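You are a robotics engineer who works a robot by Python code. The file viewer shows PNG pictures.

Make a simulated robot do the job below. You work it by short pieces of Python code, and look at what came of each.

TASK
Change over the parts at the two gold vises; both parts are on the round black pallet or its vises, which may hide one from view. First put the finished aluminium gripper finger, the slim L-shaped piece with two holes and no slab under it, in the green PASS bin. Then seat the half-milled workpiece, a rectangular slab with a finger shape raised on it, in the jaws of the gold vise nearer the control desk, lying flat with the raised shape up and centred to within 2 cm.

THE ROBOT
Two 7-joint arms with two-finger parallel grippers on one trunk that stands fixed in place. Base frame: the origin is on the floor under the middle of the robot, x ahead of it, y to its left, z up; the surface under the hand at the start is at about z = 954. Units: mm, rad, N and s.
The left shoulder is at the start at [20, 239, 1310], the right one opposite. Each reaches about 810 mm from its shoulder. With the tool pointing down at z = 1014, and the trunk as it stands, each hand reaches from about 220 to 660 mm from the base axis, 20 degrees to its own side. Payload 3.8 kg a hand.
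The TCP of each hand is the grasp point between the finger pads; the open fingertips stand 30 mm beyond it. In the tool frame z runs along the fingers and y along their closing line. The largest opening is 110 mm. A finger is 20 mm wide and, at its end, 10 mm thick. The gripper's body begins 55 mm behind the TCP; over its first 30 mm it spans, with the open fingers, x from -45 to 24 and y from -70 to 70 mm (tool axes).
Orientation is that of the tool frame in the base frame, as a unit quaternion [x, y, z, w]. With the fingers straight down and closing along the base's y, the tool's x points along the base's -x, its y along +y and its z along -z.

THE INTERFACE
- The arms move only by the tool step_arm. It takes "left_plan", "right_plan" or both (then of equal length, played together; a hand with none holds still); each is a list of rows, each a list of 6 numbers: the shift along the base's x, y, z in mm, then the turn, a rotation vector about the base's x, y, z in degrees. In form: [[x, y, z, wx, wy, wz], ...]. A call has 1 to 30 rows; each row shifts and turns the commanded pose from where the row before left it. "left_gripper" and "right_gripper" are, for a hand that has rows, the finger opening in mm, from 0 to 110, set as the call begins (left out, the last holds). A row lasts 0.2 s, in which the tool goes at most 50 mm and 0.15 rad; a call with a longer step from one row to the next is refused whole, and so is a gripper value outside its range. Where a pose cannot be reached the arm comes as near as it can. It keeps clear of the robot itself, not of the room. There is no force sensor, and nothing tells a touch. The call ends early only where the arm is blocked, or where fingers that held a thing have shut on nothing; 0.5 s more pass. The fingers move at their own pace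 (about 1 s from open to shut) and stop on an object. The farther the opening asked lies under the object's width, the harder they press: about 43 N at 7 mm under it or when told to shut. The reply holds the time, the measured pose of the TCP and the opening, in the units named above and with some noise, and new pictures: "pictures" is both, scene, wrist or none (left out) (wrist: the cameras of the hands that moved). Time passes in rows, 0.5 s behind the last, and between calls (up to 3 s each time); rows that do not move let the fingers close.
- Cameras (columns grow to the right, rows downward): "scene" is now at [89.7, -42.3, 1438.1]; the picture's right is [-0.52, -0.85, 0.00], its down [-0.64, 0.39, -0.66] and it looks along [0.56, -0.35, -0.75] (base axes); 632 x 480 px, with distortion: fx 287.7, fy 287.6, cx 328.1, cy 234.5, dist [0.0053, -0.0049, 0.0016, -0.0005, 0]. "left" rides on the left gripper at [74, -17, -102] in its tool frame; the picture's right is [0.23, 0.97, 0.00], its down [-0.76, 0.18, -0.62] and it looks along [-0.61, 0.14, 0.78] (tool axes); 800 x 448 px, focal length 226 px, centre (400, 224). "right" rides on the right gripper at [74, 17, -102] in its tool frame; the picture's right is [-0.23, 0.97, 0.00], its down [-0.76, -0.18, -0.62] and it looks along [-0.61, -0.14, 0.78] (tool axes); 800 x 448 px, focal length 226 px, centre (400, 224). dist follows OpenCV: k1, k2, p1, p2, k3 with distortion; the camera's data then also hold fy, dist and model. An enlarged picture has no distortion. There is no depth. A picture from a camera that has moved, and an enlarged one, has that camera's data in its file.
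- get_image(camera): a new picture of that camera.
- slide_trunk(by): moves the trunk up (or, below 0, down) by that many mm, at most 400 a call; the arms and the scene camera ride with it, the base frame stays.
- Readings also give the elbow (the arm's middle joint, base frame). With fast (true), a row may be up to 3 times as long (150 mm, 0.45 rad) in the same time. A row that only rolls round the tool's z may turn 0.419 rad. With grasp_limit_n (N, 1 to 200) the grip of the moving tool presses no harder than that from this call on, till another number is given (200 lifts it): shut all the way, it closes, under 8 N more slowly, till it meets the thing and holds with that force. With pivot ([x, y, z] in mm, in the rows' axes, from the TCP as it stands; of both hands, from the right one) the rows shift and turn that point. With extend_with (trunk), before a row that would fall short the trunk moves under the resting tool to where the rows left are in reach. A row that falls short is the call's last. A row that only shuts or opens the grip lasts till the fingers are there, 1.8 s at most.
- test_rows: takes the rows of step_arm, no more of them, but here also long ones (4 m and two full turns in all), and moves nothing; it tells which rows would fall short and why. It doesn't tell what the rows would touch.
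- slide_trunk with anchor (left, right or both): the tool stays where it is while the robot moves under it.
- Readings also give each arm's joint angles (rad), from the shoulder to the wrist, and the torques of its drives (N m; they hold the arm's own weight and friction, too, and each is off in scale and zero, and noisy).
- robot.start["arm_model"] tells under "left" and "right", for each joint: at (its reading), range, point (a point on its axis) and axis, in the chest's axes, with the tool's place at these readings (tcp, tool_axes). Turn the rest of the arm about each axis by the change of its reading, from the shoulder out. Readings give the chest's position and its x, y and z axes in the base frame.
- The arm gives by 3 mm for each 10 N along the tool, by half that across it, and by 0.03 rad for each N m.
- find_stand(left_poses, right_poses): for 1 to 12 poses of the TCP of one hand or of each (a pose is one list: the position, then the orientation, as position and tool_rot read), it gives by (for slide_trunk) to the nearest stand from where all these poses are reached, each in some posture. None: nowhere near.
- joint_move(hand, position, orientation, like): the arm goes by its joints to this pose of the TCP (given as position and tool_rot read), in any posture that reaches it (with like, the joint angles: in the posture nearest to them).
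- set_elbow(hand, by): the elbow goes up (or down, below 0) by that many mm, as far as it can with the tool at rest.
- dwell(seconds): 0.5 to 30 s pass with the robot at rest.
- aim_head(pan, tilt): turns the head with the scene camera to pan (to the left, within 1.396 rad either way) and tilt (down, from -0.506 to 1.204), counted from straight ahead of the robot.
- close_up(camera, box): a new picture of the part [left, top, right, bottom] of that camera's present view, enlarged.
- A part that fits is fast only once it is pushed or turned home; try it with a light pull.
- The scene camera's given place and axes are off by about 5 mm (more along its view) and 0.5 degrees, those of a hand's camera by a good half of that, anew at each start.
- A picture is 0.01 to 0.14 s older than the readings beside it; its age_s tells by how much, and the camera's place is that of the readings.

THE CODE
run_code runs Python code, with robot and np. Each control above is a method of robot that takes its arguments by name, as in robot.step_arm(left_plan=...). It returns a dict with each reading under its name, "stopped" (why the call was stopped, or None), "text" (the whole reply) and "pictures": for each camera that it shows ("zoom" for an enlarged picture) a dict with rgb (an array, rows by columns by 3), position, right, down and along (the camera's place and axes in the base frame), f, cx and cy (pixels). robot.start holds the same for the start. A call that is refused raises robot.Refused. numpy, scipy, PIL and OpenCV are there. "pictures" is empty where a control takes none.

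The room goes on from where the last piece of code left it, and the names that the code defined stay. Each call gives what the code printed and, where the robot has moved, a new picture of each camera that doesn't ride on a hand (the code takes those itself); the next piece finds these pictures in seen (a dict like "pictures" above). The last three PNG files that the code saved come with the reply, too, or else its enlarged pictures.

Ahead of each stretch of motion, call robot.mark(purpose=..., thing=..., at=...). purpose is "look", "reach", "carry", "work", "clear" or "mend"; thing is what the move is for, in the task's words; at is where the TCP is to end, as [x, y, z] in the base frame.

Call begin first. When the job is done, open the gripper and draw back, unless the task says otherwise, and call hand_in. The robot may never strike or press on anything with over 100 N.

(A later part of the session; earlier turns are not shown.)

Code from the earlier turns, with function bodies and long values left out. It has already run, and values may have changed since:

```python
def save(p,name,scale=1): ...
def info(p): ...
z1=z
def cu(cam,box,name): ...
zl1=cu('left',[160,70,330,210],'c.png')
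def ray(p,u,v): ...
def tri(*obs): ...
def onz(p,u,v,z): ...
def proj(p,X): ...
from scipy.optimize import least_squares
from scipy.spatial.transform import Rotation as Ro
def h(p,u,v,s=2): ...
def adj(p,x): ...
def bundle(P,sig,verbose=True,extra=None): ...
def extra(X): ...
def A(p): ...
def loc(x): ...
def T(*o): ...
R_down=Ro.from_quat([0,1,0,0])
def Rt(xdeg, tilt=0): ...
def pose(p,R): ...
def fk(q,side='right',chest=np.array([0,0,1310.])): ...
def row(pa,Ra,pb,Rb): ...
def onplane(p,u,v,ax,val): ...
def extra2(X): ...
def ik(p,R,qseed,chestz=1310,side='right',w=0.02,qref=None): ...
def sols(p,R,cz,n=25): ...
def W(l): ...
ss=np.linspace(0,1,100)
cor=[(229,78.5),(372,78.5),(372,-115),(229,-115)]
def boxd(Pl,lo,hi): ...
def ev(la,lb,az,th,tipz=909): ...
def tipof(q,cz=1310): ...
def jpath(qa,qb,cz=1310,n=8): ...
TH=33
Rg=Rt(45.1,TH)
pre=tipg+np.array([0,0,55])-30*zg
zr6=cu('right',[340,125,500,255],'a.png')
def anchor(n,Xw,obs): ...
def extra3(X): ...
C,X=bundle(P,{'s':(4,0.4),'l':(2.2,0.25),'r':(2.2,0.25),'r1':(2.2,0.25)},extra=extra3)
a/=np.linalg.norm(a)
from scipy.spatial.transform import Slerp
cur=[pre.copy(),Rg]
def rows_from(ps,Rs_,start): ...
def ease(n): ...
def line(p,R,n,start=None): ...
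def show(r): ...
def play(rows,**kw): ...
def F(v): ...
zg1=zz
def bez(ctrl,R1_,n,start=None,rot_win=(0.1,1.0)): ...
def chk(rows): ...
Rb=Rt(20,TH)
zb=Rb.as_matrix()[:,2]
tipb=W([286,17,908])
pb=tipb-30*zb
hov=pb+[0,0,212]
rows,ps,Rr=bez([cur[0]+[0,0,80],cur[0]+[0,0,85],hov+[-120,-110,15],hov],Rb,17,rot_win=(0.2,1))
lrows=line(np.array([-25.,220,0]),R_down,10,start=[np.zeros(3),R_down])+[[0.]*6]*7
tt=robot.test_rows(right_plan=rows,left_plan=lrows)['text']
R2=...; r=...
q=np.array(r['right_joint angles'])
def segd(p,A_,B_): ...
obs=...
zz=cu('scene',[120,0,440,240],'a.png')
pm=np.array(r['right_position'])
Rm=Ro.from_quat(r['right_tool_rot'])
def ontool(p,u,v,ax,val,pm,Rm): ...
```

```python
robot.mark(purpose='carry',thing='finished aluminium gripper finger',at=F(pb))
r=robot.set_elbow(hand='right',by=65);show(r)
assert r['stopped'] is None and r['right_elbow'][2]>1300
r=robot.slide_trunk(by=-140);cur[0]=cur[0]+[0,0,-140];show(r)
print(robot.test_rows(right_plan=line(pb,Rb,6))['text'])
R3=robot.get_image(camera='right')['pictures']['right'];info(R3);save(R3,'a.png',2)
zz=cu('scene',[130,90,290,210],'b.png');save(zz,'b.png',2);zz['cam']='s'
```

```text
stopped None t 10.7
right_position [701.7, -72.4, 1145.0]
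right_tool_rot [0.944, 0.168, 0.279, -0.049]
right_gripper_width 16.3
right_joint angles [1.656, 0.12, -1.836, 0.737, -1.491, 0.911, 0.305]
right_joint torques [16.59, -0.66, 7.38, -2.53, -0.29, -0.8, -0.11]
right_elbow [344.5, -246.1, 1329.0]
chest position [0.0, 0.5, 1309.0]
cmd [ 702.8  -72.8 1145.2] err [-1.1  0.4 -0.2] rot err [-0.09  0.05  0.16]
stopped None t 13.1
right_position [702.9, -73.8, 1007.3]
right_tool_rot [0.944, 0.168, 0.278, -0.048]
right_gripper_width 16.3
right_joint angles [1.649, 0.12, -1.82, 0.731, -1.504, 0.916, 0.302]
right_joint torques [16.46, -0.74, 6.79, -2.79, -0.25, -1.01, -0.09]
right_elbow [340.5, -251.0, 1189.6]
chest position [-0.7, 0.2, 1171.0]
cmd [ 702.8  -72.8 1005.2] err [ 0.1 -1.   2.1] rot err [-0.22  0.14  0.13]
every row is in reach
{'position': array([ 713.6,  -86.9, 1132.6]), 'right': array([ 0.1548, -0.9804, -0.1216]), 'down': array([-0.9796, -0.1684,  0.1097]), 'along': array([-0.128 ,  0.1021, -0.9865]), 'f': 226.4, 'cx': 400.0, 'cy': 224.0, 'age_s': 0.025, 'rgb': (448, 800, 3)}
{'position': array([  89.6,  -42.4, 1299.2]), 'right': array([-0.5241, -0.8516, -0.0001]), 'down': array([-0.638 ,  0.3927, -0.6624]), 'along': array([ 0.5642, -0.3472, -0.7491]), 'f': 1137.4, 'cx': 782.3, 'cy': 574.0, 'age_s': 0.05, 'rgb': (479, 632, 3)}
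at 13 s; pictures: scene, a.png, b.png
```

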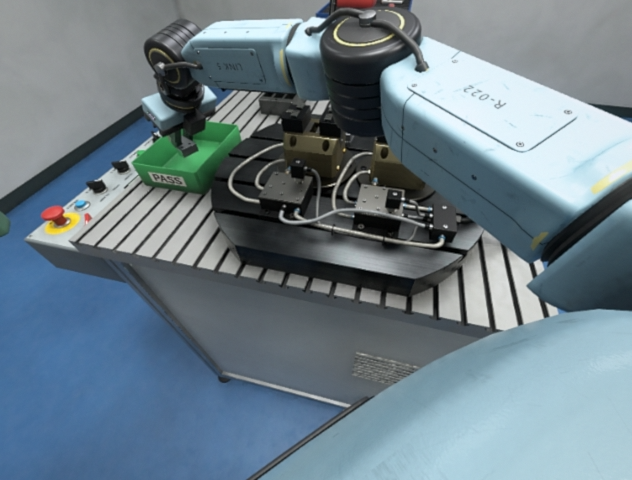

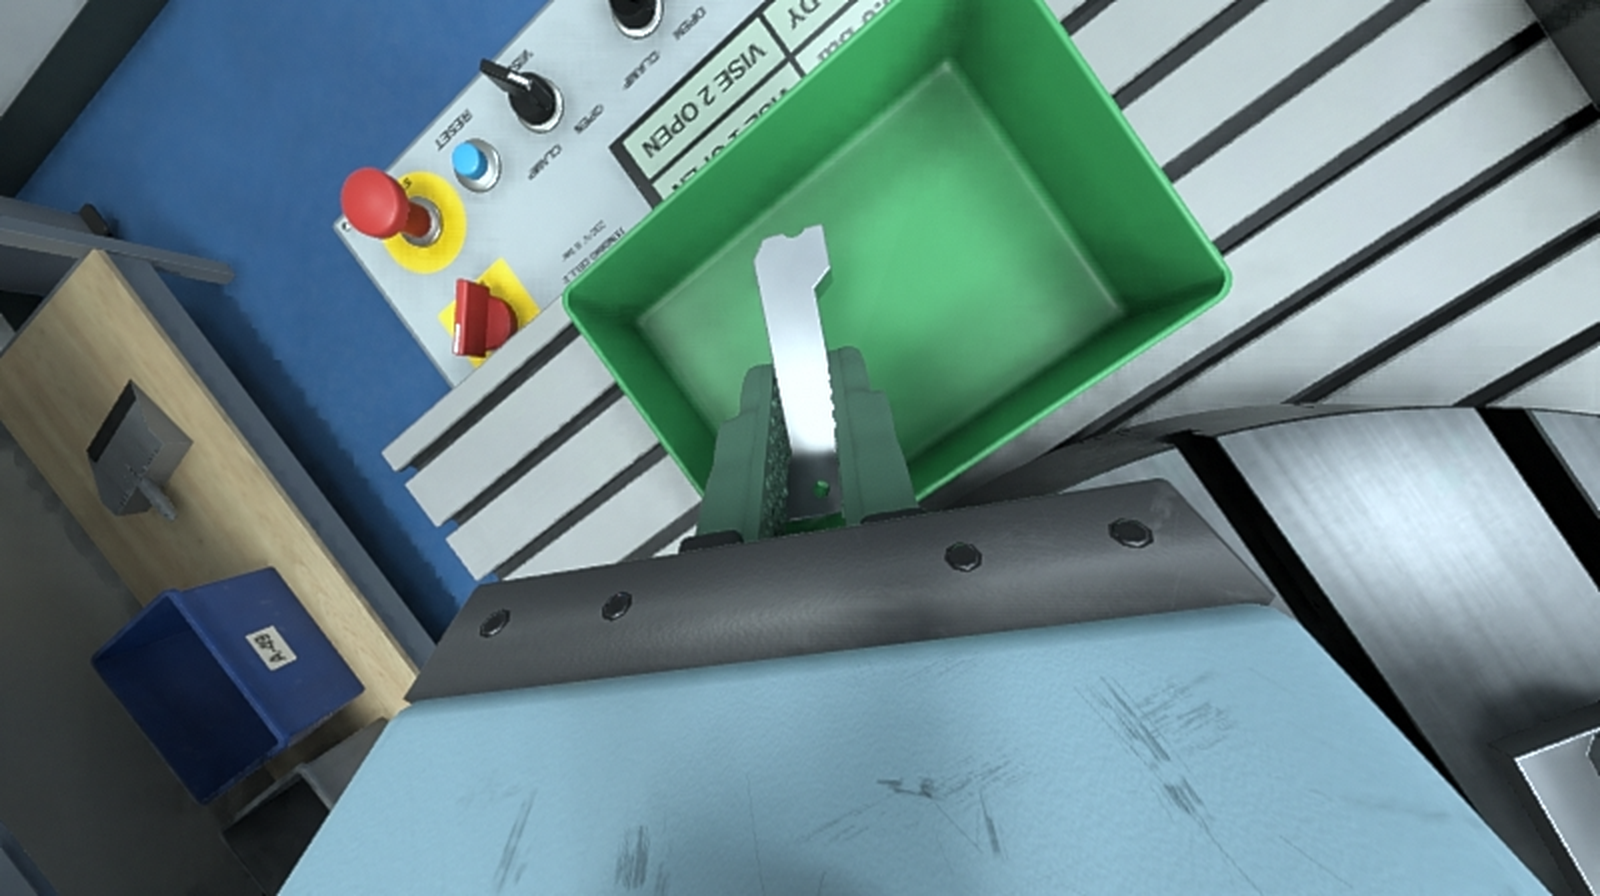

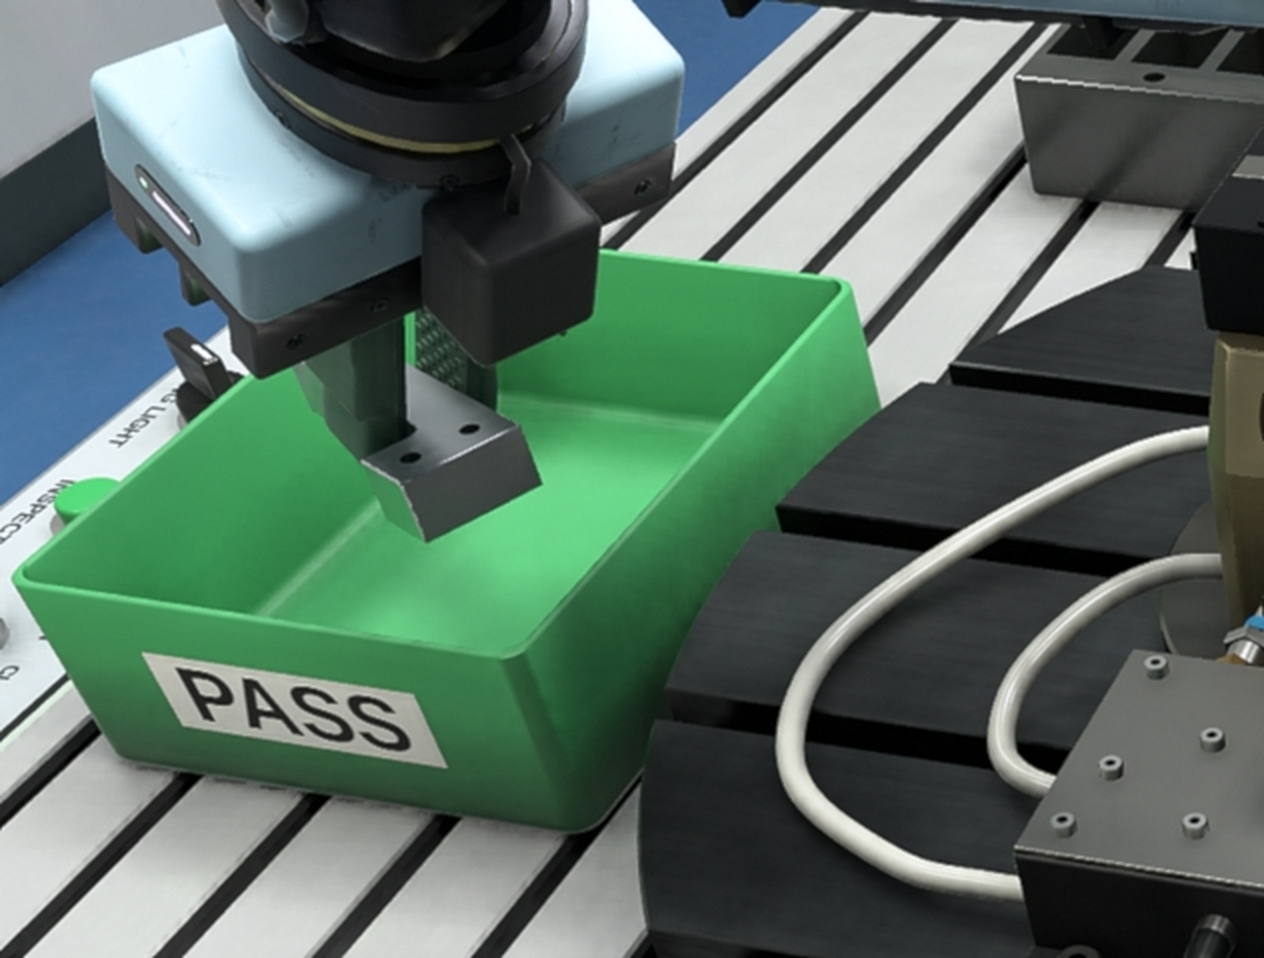

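```python
print([loc(onz(*h(R3,u,v),901)) for u,v in[(638,322),(948,62),(1126,316),(1000,410),(690,395)]])
cur[0]=np.array([702.8,-73.3,1006.5])
tgt=pb+1.5*a
rows=line(tgt,Rb,8);print(np.array(rows)[:,:3].round(1))
assert robot.test_rows(right_plan=rows)['text'].startswith('every row')
r=play(rows)
R4=robot.get_image(camera='right')['pictures']['right'];save(R4,'a.png',2)
zz=cu('scene',[130,90,290,210],'b.png');save(zz,'b.png',2);zz['cam']='s'
```

```text
[array([368.4,  75.3, 901. ]), array([ 368.9, -115.5,  901. ]), array([ 226.7, -115.5,  901. ]), array([223.3, -46.5, 901. ]), array([321.6,  75.7, 901. ])]
[[  0.    0.1  -3.2]
 [  0.1   0.2  -8.3]
 [  0.2   0.2 -11.7]
 [  0.2   0.3 -13.5]
 [  0.2   0.3 -13.5]
 [  0.2   0.2 -11.7]
 [  0.1   0.2  -8.3]
 [  0.    0.1  -3.2]]
stopped None t 15.1
right_position [703.9, -70.8, 935.5]
right_tool_rot [0.944, 0.168, 0.281, -0.049]
right_gripper_width 16.3
right_joint angles [1.524, 0.08, -1.838, 0.649, -1.538, 0.81, 0.281]
right_joint torques [12.92, -1.15, 4.49, -1.83, 0.06, -0.05, -0.12]
right_elbow [344.2, -236.1, 1150.7]
chest position [-1.2, 0.2, 1171.0]
cmd [703.8 -71.8 933.2] err [0.1 1.  2.3] rot err [-0.06 -0.16  0.15]
["right joints allow a turn about the tool's z of: [2.618, -3.316]"]
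{'position': array([  89. ,  -42.4, 1299.3]), 'right': array([-0.5241, -0.8516, -0.0003]), 'down': array([-0.6377,  0.3927, -0.6627]), 'along': array([ 0.5645, -0.3471, -0.7489]), 'f': 1137.4, 'cx': 782.3, 'cy': 574.0, 'age_s': 0.043, 'rgb': (479, 632, 3)}
at 15 s; pictures: scene, a.png, b.png
```

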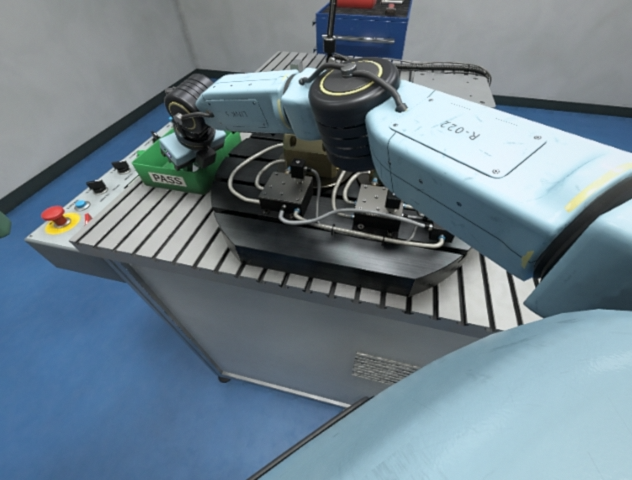

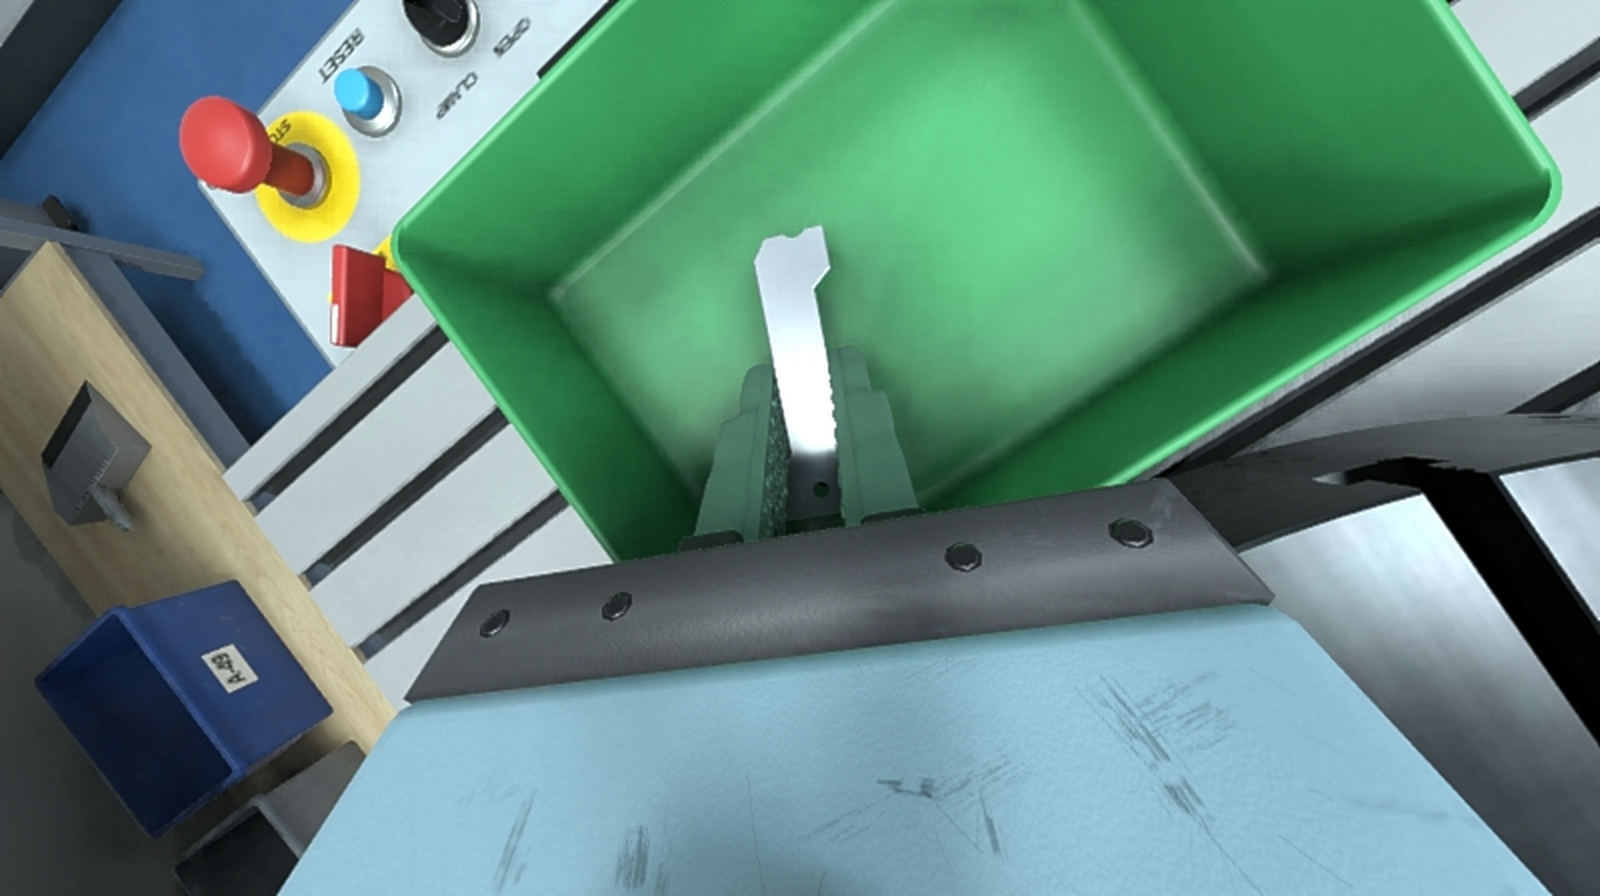

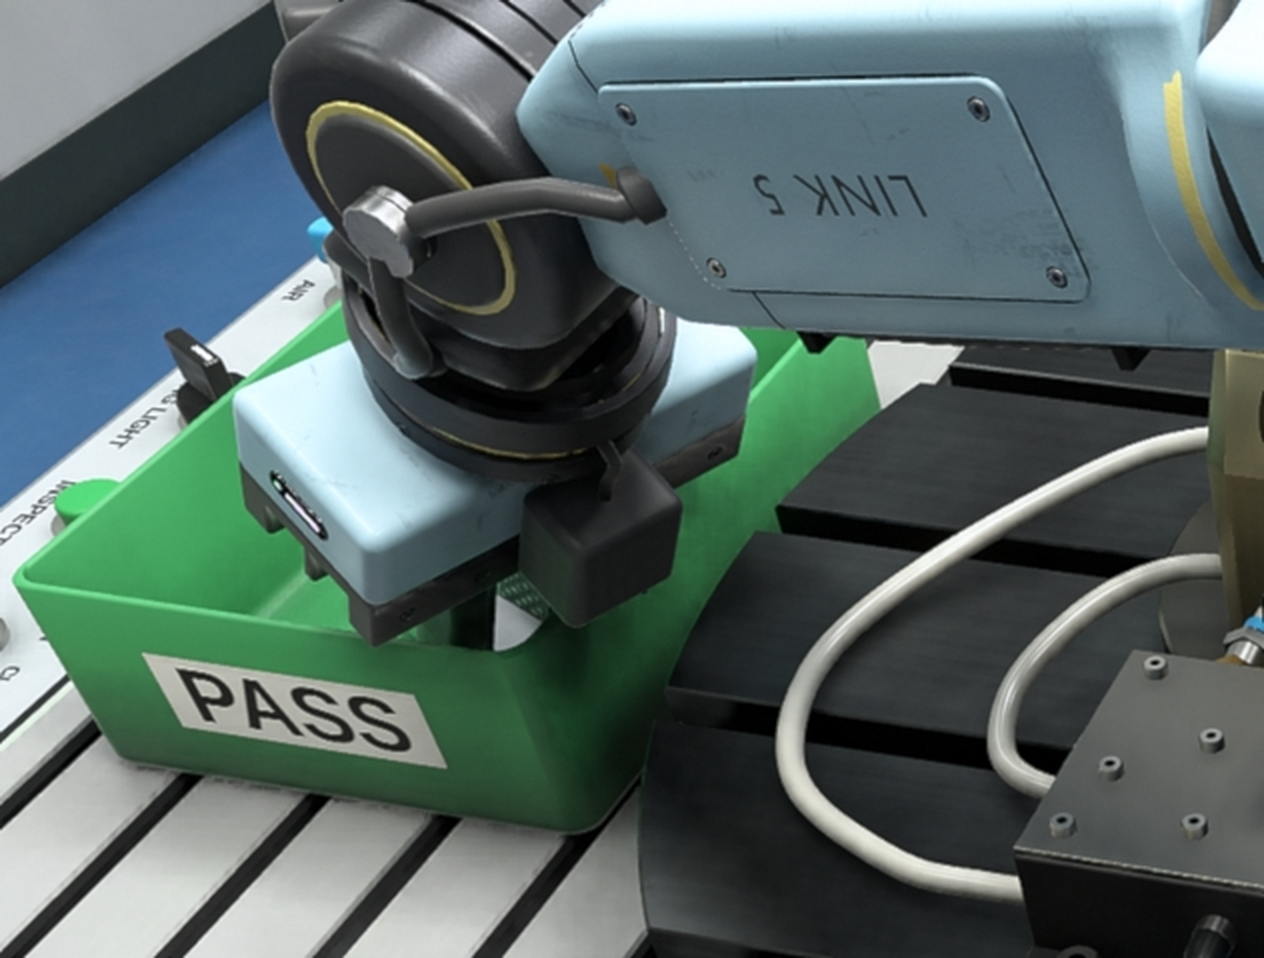

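```python
us=X['slab3']-X['slab_near'];us[2]=0;us/=np.linalg.norm(us);vs=np.array([-us[1],us[0],0]);azs=np.degrees(np.arctan2(us[1],us[0]))
cs=(X['slab3']+X['slab_far'])/2;print(cs,azs,[(n,round((X[n]-cs)@us,1),round((X[n]-cs)@vs,1)) for n in('sc_far','sc_near','stip3','stip4','sA','sB','slab_far','slab_near','slab3')])
Rw=Rt(azs,10);zw=Rw.as_matrix()[:,2]
tipw=cs-5.9*vs;tipw[2]=964.5;pw=tipw-30*zw;prew=pw+[0,0,50]
rows,ps,Rr=bez([cur[0]+[0,0,150],cur[0]+[0,0,190],cur[0]+[-15,-60,200],prew+[25,0,110],prew+[0,0,60],prew],Rw,20,rot_win=(0.35,1));chk(rows)
for p,R in zip(ps,Rr):
    w=p-190*R.as_matrix()[:,2];print(loc(p+R.apply([0,0,30])),'wrist',loc(w),np.linalg.norm(w-[20,-239,1170]).round(0))
tt=robot.test_rows(right_plan=rows+line(pw,Rw,5,start=[prew,Rw]))['text'];print(tt)
if tt.startswith('every row'):
    robot.mark(purpose='clear',thing='finished aluminium gripper finger',at=F(cur[0]))
    r=play([[0]*6],right_gripper=29)
    robot.mark(purpose='reach',thing='half-milled workpiece',at=F(pw))
    r=play(rows);r5=r
    R5=robot.get_image(camera='right')['pictures']['right'];info(R5)
    zr8=cu('right',[280,80,540,270],'a.png');save(zr8,'a.png',2)
    zz=cu('scene',[240,40,420,180],'b.png');save(zz,'b.png',2)
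```

```text
[ 607.70101405 -373.60806477  959.71094033] 41.225344458322816 [('sc_far', np.float64(-43.8), np.float64(-14.1)), ('sc_near', np.float64(-43.7), np.float64(20.5)), ('stip3', np.float64(26.0), np.float64(-14.5)), ('stip4', np.float64(37.6), np.float64(2.3)), ('sA', np.float64(-35.5), np.float64(-5.0)), ('sB', np.float64(-35.4), np.float64(11.9)), ('slab_far', np.float64(-44.8), np.float64(-20.8)), ('slab_near', np.float64(-44.5), np.float64(20.8)), ('slab3', np.float64(44.8), np.float64(20.8))]
max step 38.1 0.052
[287.5  17.  911.7] wrist [ 179.    67.8 1096.2] 606.0
[287.5  17.  922.3] wrist [ 179.    67.8 1106.8] 605.0
[287.4  17.  939. ] wrist [ 178.9   67.8 1123.5] 603.0
[287.2  16.8 961. ] wrist [ 178.7   67.6 1145.5] 602.0
[286.1  16.2 987.6] wrist [ 177.6   67.  1172.1] 601.0
[ 282.5   14.  1017.8] wrist [ 174.    64.8 1202.3] 600.0
[ 272.2    7.7 1048.9] wrist [ 163.7   58.5 1233.4] 597.0
[ 250.1   -5.  1073.4] wrist [ 144.2   43.1 1260.1] 593.0
[ 220.3  -21.9 1088. ] wrist [ 117.9   22.6 1277.5] 588.0
[ 187.6  -40.1 1095.6] wrist [  89.5    0.3 1288.4] 584.0
[ 153.9  -58.3 1098.9] wrist [  61.1  -22.4 1295.1] 581.0
[ 120.5  -75.7 1098.8] wrist [  33.5  -44.7 1298.5] 580.0
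[  88.1  -91.9 1095.8] wrist [   7.6  -65.7 1298.8] 581.0
[  57.8 -106.2 1089.5] wrist [ -15.9  -84.6 1295.7] 582.0
[  30.7 -117.7 1079.2] wrist [ -35.9 -100.6 1288.2] 583.0
[   9.4 -125.3 1064.1] wrist [ -50.3 -112.2 1275.4] 584.0
[  -3.  -128.  1045.5] wrist [ -56.1 -118.4 1258.7] 584.0
[  -7.4 -127.8 1029. ] wrist [ -54.6 -121.1 1243.8] 585.0
[  -8.8 -127.2 1018.3] wrist [ -50.8 -123.  1234.2] 587.0
[  -9.3 -127.  1014.5] wrist [ -47.4 -124.4 1231.2] 590.0
every row is in reach
stopped None t 15.6
right_position [703.1, -70.5, 934.1]
right_tool_rot [0.944, 0.167, 0.282, -0.049]
right_gripper_width 28.9
right_joint angles [1.524, 0.086, -1.841, 0.658, -1.541, 0.805, 0.288]
right_joint torques [13.95, -0.87, 4.31, -1.03, 0.0, -0.32, 0.01]
right_elbow [342.3, -239.1, 1149.7]
chest position [-1.1, 0.1, 1170.9]
cmd [703.8 -71.8 933.2] err [-0.7  1.3  0.9] rot err [-0.01 -0.27  0.04]
["right joints allow a turn about the tool's z of: [2.618, -3.316]"]
stopped None t 20.0
right_position [605.4, -378.8, 1043.0]
right_tool_rot [0.933, 0.349, 0.081, -0.029]
right_gripper_width 29.0
right_joint angles [1.761, 0.688, -1.773, 0.864, -1.318, 1.456, -0.555]
right_joint torques [14.69, -1.82, 7.48, -1.83, 0.06, -0.29, -0.02]
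right_elbow [285.1, -418.3, 1216.7]
chest position [-0.9, 0.5, 1169.9]
cmd [ 607.7 -381.5 1044. ] err [-2.3  2.7 -1. ] rot err [-0.19  0.01 -0.22]
["right joints allow a turn about the tool's z of: [3.665, -2.443]"]
{'position': array([ 657.9, -358. , 1155.7]), 'right': array([ 0.4686, -0.8826, -0.038 ]), 'down': array([-0.765 , -0.427 ,  0.4823]), 'along': array([-0.4419, -0.1969, -0.8753]), 'f': 226.4, 'cx': 400.0, 'cy': 224.0, 'age_s': 0.017, 'rgb': (448, 800, 3)}
{'position': array([ 657.9, -358. , 1155.7]), 'right': array([ 0.4686, -0.8826, -0.038 ]), 'down': array([-0.765 , -0.427 ,  0.4823]), 'along': array([-0.4419, -0.1969, -0.8753]), 'f': 533.8, 'cx': 376.4, 'cy': 339.5, 'age_s': 0.017, 'rgb': (448, 800, 3)}
{'position': array([  89.8,  -42.2, 1298.4]), 'right': array([-0.5241, -0.8516,  0.0002]), 'down': array([-0.6381,  0.3926, -0.6623]), 'along': array([ 0.564 , -0.3473, -0.7492]), 'f': 980.7, 'cx': 309.0, 'cy': 664.9, 'age_s': 0.042, 'rgb': (479, 632, 3)}
at 20 s; pictures: scene, a.png, b.png
```

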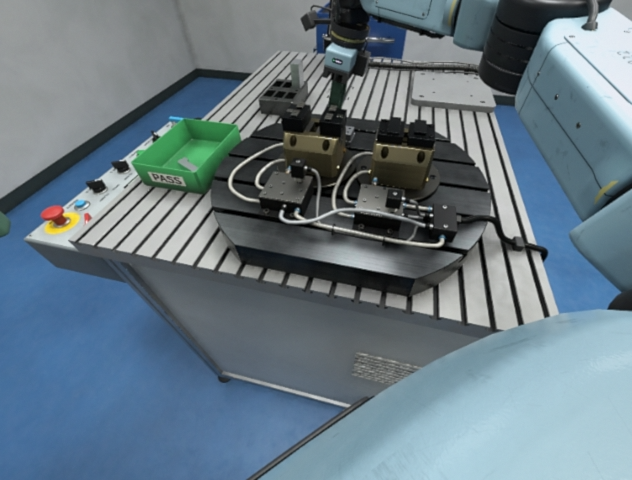

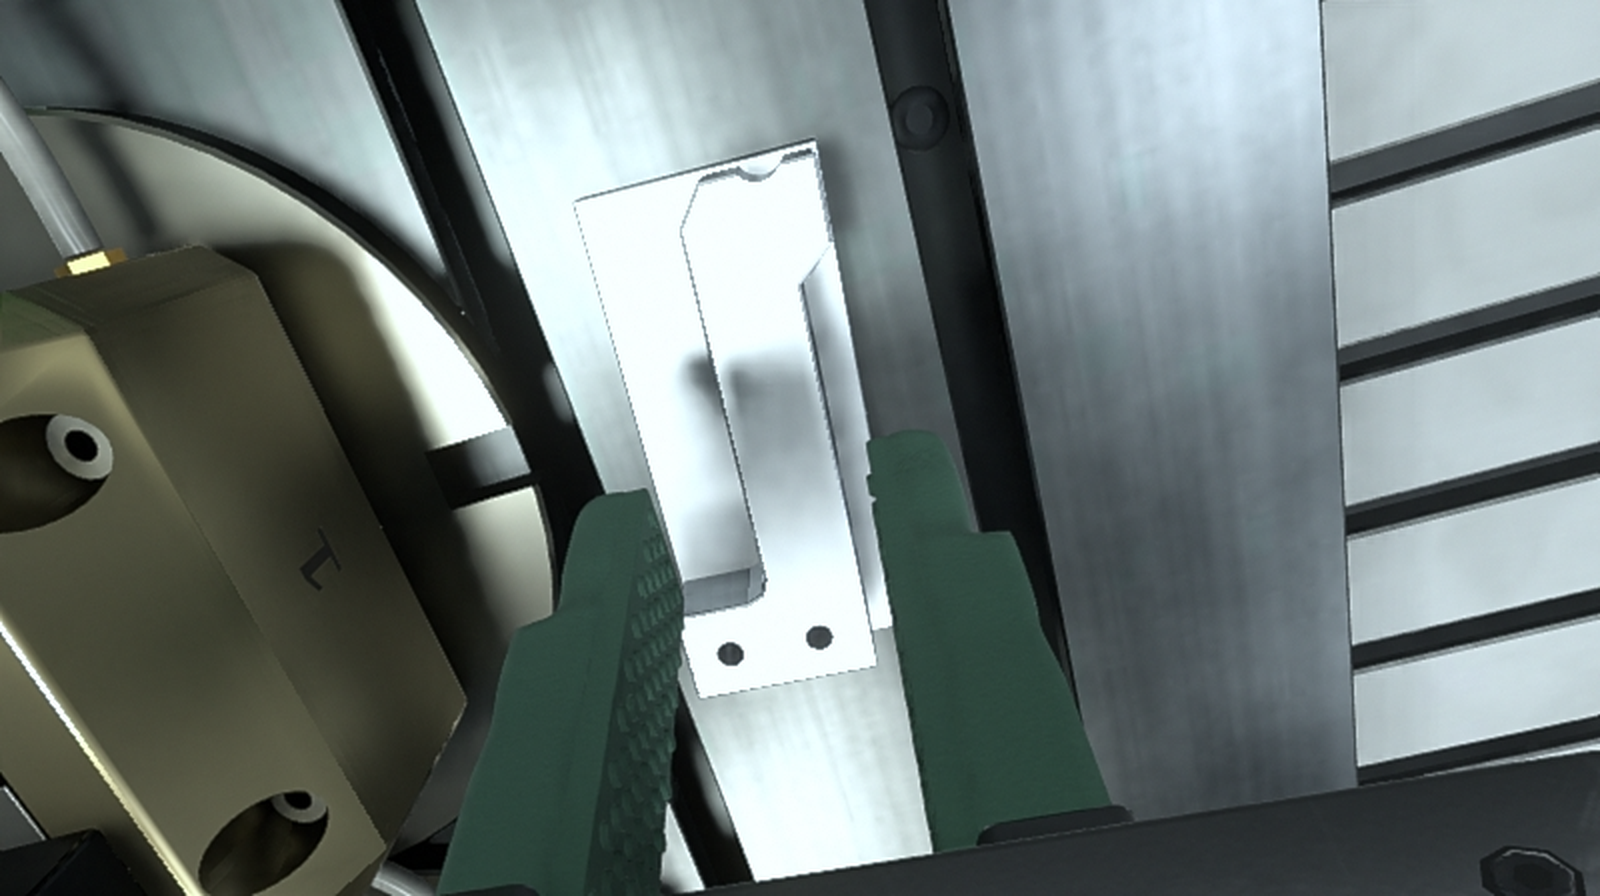

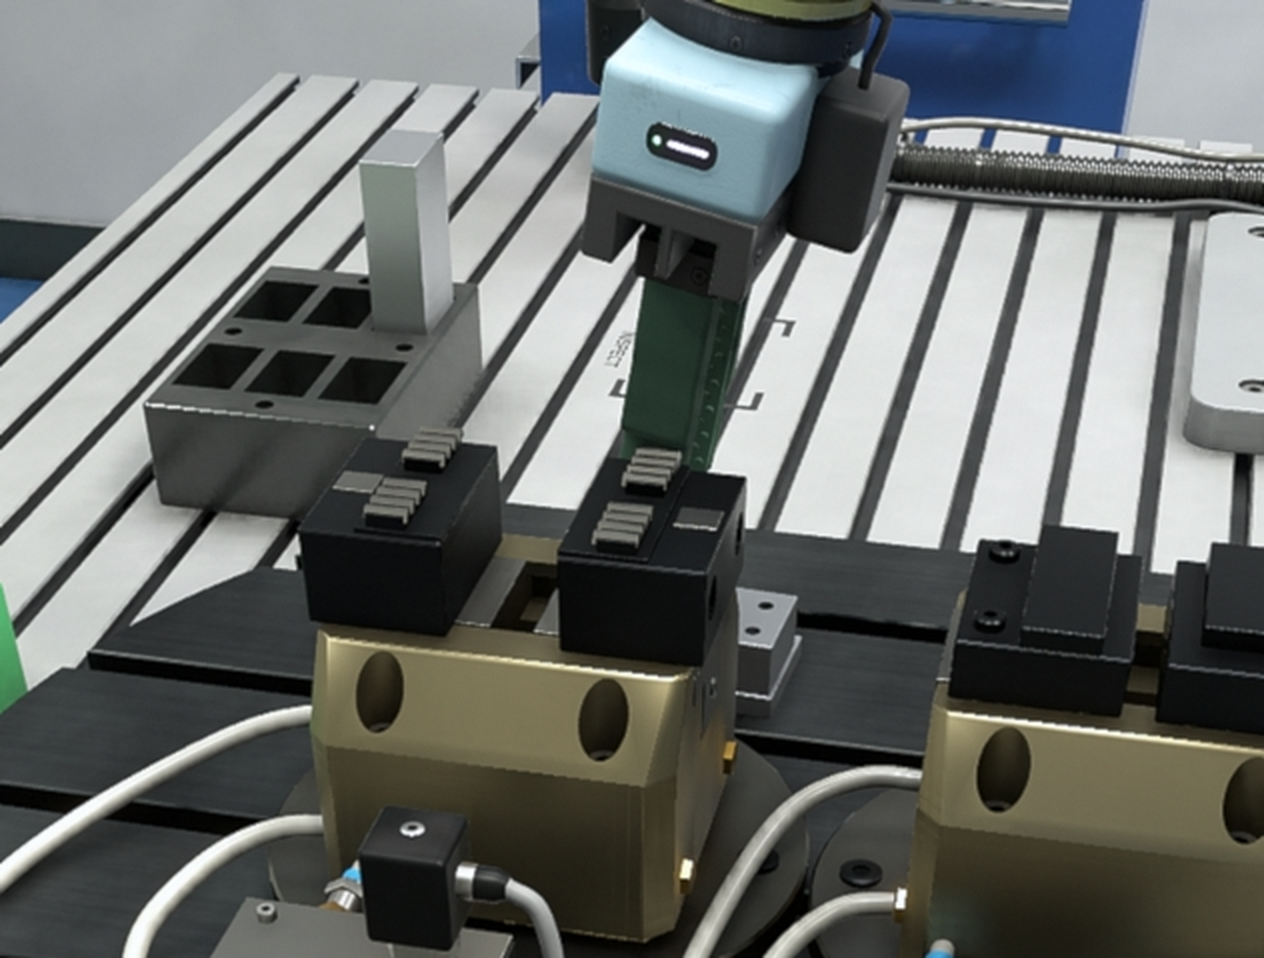

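```python
ca=A(zr6);HE_t=Rg.inv().apply(ca['position']-pre);HE_R=Rg.inv()*Ro.from_matrix(np.c_[ca['right'],ca['down'],ca['along']]);print(HE_t)
def camat(p,pt,Rt_):
    q=dict(p);M=(Rt_*HE_R).as_matrix();q['position']=pt+Rt_.apply(HE_t);q['right'],q['down'],q['along']=M.T;return q
def toolfit(obs,r,rs=0.3):
    pm=np.array(r['right_position']);Rm=Ro.from_quat(r['right_tool_rot'])
    def f(x):
        R=Ro.from_rotvec(np.radians(x[3:]))*Rm;o=[]
        for Xw,(p,u,v) in obs: o+=list((proj(camat(p,pm+x[:3],R),Xw)-[u,v])/0.8)
        return np.r_[o,x[:3]/2,x[3:]/rs]
    s=least_squares(f,np.zeros(6),loss='soft_l1');print('fit',s.x.round(2),'res',np.abs(s.fun[:-6]).max().round(1))
    return pm+s.x[:3],Ro.from_rotvec(np.radians(s.x[3:]))*Rm
ob=[(X['sA'],h(zr8,819,637)),(X['sB'],h(zr8,730,654)),(X['sc_far'],h(zr8,877,666)),(X['sc_near'],h(zr8,701,698)),(X['stip3'],h(zr8,802,284)),(X['stip4'],h(zr8,682,231)),(X['slab3'],h(zr8,574,203)),(W([30,-40.5,1018]),h(zr8,81,445)),(W([-30,-40.5,1018]),h(zr8,298,802))]
pf,Rf=toolfit(ob,r5);print(pf,pf-prew,np.degrees((Rf*Rw.inv()).as_rotvec()))
cm=camat(zr8,pf,Rf)
for uv in[(817,141),(574,203),(870,435)]:
    x=onz(*h(cm,*uv),959.7);print(round((x-cs)@us,1),round((x-cs)@vs,1))
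```

```text
[  76.62155922   14.2201534  -100.77499027]
fit [ 1.47 -1.1  -0.37 -0.01 -0.35 -0.05] res 1.5
[ 606.87476413 -379.90050098 1042.634787  ] [-0.79633494  1.57823249 -1.40944559] [-0.19480396 -0.34266679 -0.27266411]
44.6 -20.9
44.6 20.9
-5.4 -20.8
at 20 s; pictures: none, as the robot has not moved
```

```python
robot.mark(purpose='reach',thing='half-milled workpiece',at=F(pw))
r=play(line(pw+[1,-1.8,1.0],Rw,5),right_gripper=34)
assert r['stopped'] is None and np.linalg.norm(np.array(r['right_position'])-pw)<4
r=play([[0]*6],right_gripper=0);r6=r
zr9=cu('right',[260,70,540,280],'a.png');save(zr9,'a.png',2)
```

```text
stopped None t 21.5
right_position [608.7, -383.3, 994.0]
right_tool_rot [0.932, 0.352, 0.08, -0.03]
right_gripper_width 34.1
right_joint angles [1.677, 0.698, -1.775, 0.876, -1.33, 1.372, -0.569]
right_joint torques [14.34, -1.48, 7.77, -2.11, 0.11, -0.2, -0.1]
right_elbow [286.4, -423.2, 1192.6]
chest position [-1.1, 0.4, 1169.9]
cmd [ 608.7 -383.3  995. ] err [ 0. -0. -1.] rot err [-0.15  0.13  0.15]
["right joints allow a turn about the tool's z of: [3.665, -2.443]"]
stopped None t 22.0
right_position [608.8, -383.2, 994.0]
right_tool_rot [0.932, 0.353, 0.08, -0.03]
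right_gripper_width 16.3
right_joint angles [1.677, 0.698, -1.775, 0.876, -1.33, 1.372, -0.569]
right_joint torques [14.35, -1.22, 7.74, -2.11, 0.07, -0.17, -0.11]
right_elbow [286.4, -423.2, 1192.6]
chest position [-0.9, 0.4, 1169.8]
cmd [ 608.7 -383.3  995. ] err [ 0.1  0.1 -1. ] rot err [-0.16  0.13  0.26]
["right joints allow a turn about the tool's z of: [3.665, -2.443]"]
{'position': array([ 659.7, -359.2, 1106.9]), 'right': array([ 0.4763, -0.8784, -0.0388]), 'down': array([-0.7608, -0.4339,  0.4826]), 'along': array([-0.4408, -0.2003, -0.875 ]), 'f': 483.0, 'cx': 400.0, 'cy': 328.5, 'age_s': 0.043, 'rgb': (448, 800, 3)}
at 22 s; pictures: scene, a.png
```

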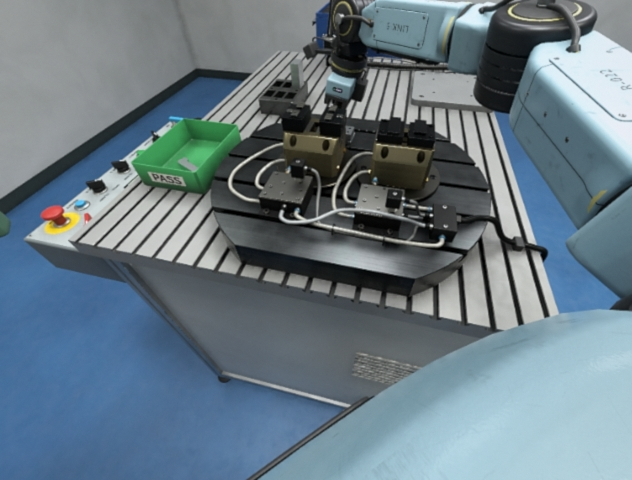

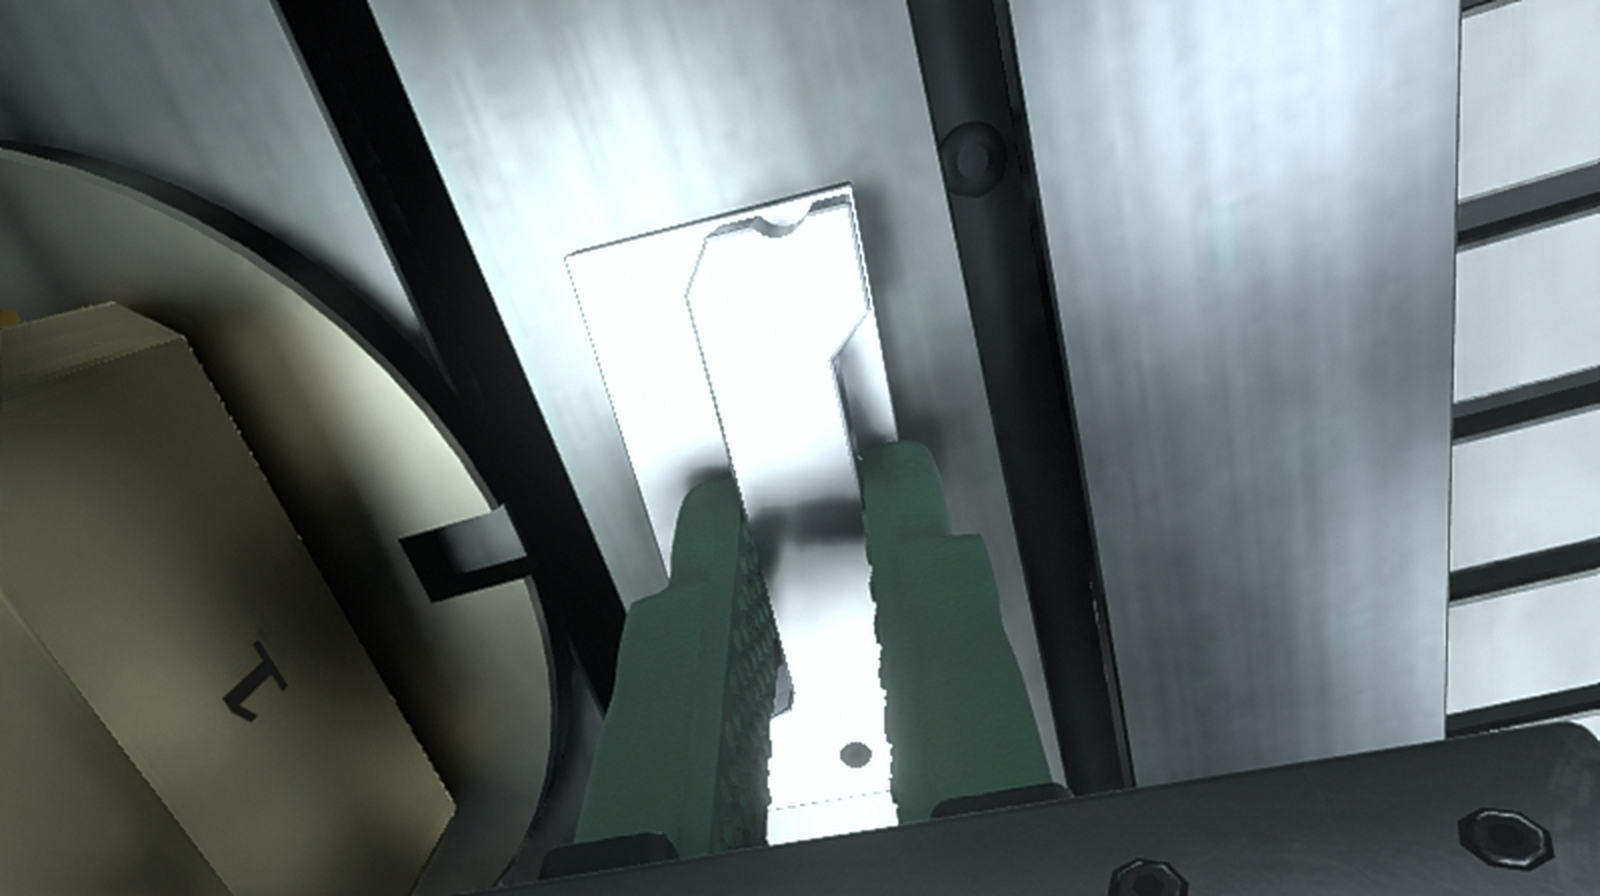

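```python
X['slab4']=cs+44.7*us-20.8*vs
ob=[(X['sA'],h(zr9,855,754)),(X['stip3'],h(zr9,832,360)),(X['stip4'],h(zr9,686,295)),(X['slab3'],h(zr9,565,259)),(X['slab4'],h(zr9,851,185)),(X['stip2'],h(zr9,867,315))]
pf6,Rf6=toolfit(ob,r6);print(pf6,(pf6+Rf6.apply([0,0,30])-cs)@np.c_[us,vs,[0,0,1]],np.degrees((Rf6*Rw.inv()).as_rotvec()))
aza=np.degrees(np.arctan2(a[1],a[0]));Rz=Ro.from_euler('z',aza-90-azs,degrees=True)
seat_c=W([0,0,1065.8+6.0])
pv=seat_c+Rz.apply(pf6-cs);Rv=Rz*cur[1];print(pv)
hv=pv+[0,0,20]
rows,ps,Rr=bez([cur[0]+[0,0,110],cur[0]+[0,0,160],cur[0]+[0,0,165],hv+[20,-25,35],hv+[0,0,25],hv],Rv,18,rot_win=(0.12,0.97));chk(rows)
cornT=Rf6.inv().apply(np.array([X[k]-[0,0,6] for k in('slab_far','slab_near','slab3','slab4')])-pf6)
for p,R in zip(ps,Rr):
    cc=np.array([loc(c) for c in p+R.apply(cornT)]);print(loc(p+R.apply([0,0,30])),'slab max b',cc[:,1].max(),'bottom',cc[:,2].min())
tt=robot.test_rows(right_plan=rows+line(pv,Rv,4,start=[hv,Rv]))['text'];print(tt)
if tt.startswith('every row'):
    robot.mark(purpose='carry',thing='half-milled workpiece',at=F(pv))
    r=play(rows);r7=r
    zr10=cu('right',[260,70,540,280],'a.png');save(zr10,'a.png',2)
    zs10=cu('scene',[262,72,367,152],'b.png');save(zs10,'b.png',2);zs10['cam']='s'
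```

```text
fit [-0.59  1.31  0.23  0.16 -0.1  -0.36] res 2.2
[ 608.20583014 -381.88515718  994.2317355 ] [ 0.1234884  -6.55709515  4.97465095] [ 0.0008441   0.0287253  -0.10023241]
[ 520.02147168 -282.84457085 1106.32079517]
max step 23.0 0.123
[  -9.9 -129.   968. ] slab max b -98.8 bottom 957.0
[  -9.9 -129.   975.1] slab max b -98.8 bottom 964.0
[  -9.9 -129.2  986.2] slab max b -97.0 bottom 975.2
[ -10.  -129.6 1000.7] slab max b -94.4 bottom 989.7
[ -10.1 -129.9 1018.1] slab max b -91.6 bottom 1007.1
[ -10.2 -130.1 1037.9] slab max b -88.4 bottom 1026.8
[ -10.4 -129.7 1059.3] slab max b -84.8 bottom 1048.3
[ -10.6 -127.2 1081.7] slab max b -79.5 bottom 1070.6
[ -10.5 -119.3 1103.1] slab max b -69.3 bottom 1092.0
[ -10.  -102.1 1117.6] slab max b -50.6 bottom 1106.5
[  -9.2  -80.8 1123.4] slab max b -28.5 bottom 1112.3
[  -8.5  -59.7 1124.4] slab max b -7.5 bottom 1113.4
[  -7.7  -40.4 1122.8] slab max b 11.2 bottom 1111.8
[  -7.1  -23.6 1119.2] slab max b 26.8 bottom 1108.2
[  -6.6  -10.3 1113.5] slab max b 38.4 bottom 1102.5
[  -6.3   -2.5 1105.9] slab max b 44.5 bottom 1094.9
[  -6.4   -0.3 1099.3] slab max b 45.1 bottom 1088.2
[  -6.6   -0.1 1096.8] slab max b 44.8 bottom 1085.8
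every row is in reach
stopped stopped in row 9 (right hand): the held thing left the tool; the commanded pose is now the measured one t 24.2
right_position [603.6, -376.7, 1119.8]
right_tool_rot [0.994, 0.07, 0.089, -0.006]
right_gripper_width 0.0
right_joint angles [1.927, 0.668, -1.831, 0.904, -1.346, 1.536, 0.075]
right_joint torques [14.29, -2.43, 7.24, -2.09, 0.03, -0.42, -0.11]
right_elbow [274.6, -415.1, 1255.7]
chest position [0.7, -0.5, 1169.4]
cmd [ 520.  -282.8 1126.3] err [ 83.6 -93.9  -6.5] rot err [-0.11 -0.22 52.97]
["right joints allow a turn about the tool's z of: [2.967, -2.967]", 'stopped in row 9 (right hand): the held thing left the tool; the commanded pose is now the measured one']
{'position': array([ 658.9, -385.7, 1231.4]), 'right': array([-0.0846, -0.9956, -0.0382]), 'down': array([-0.8758,  0.056 ,  0.4795]), 'along': array([-0.4753,  0.074 , -0.8767]), 'f': 483.0, 'cx': 400.0, 'cy': 328.5, 'age_s': 0.036, 'rgb': (448, 800, 3)}
{'position': array([  89.8,  -42.5, 1297.8]), 'right': array([-0.5241, -0.8516, -0.0001]), 'down': array([-0.6382,  0.3928, -0.6622]), 'along': array([ 0.5639, -0.347 , -0.7494]), 'f': 1717.0, 'cx': 396.9, 'cy': 971.5, 'age_s': 0.027, 'rgb': (479, 632, 3)}
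at 24 s; pictures: scene, a.png, b.png
```

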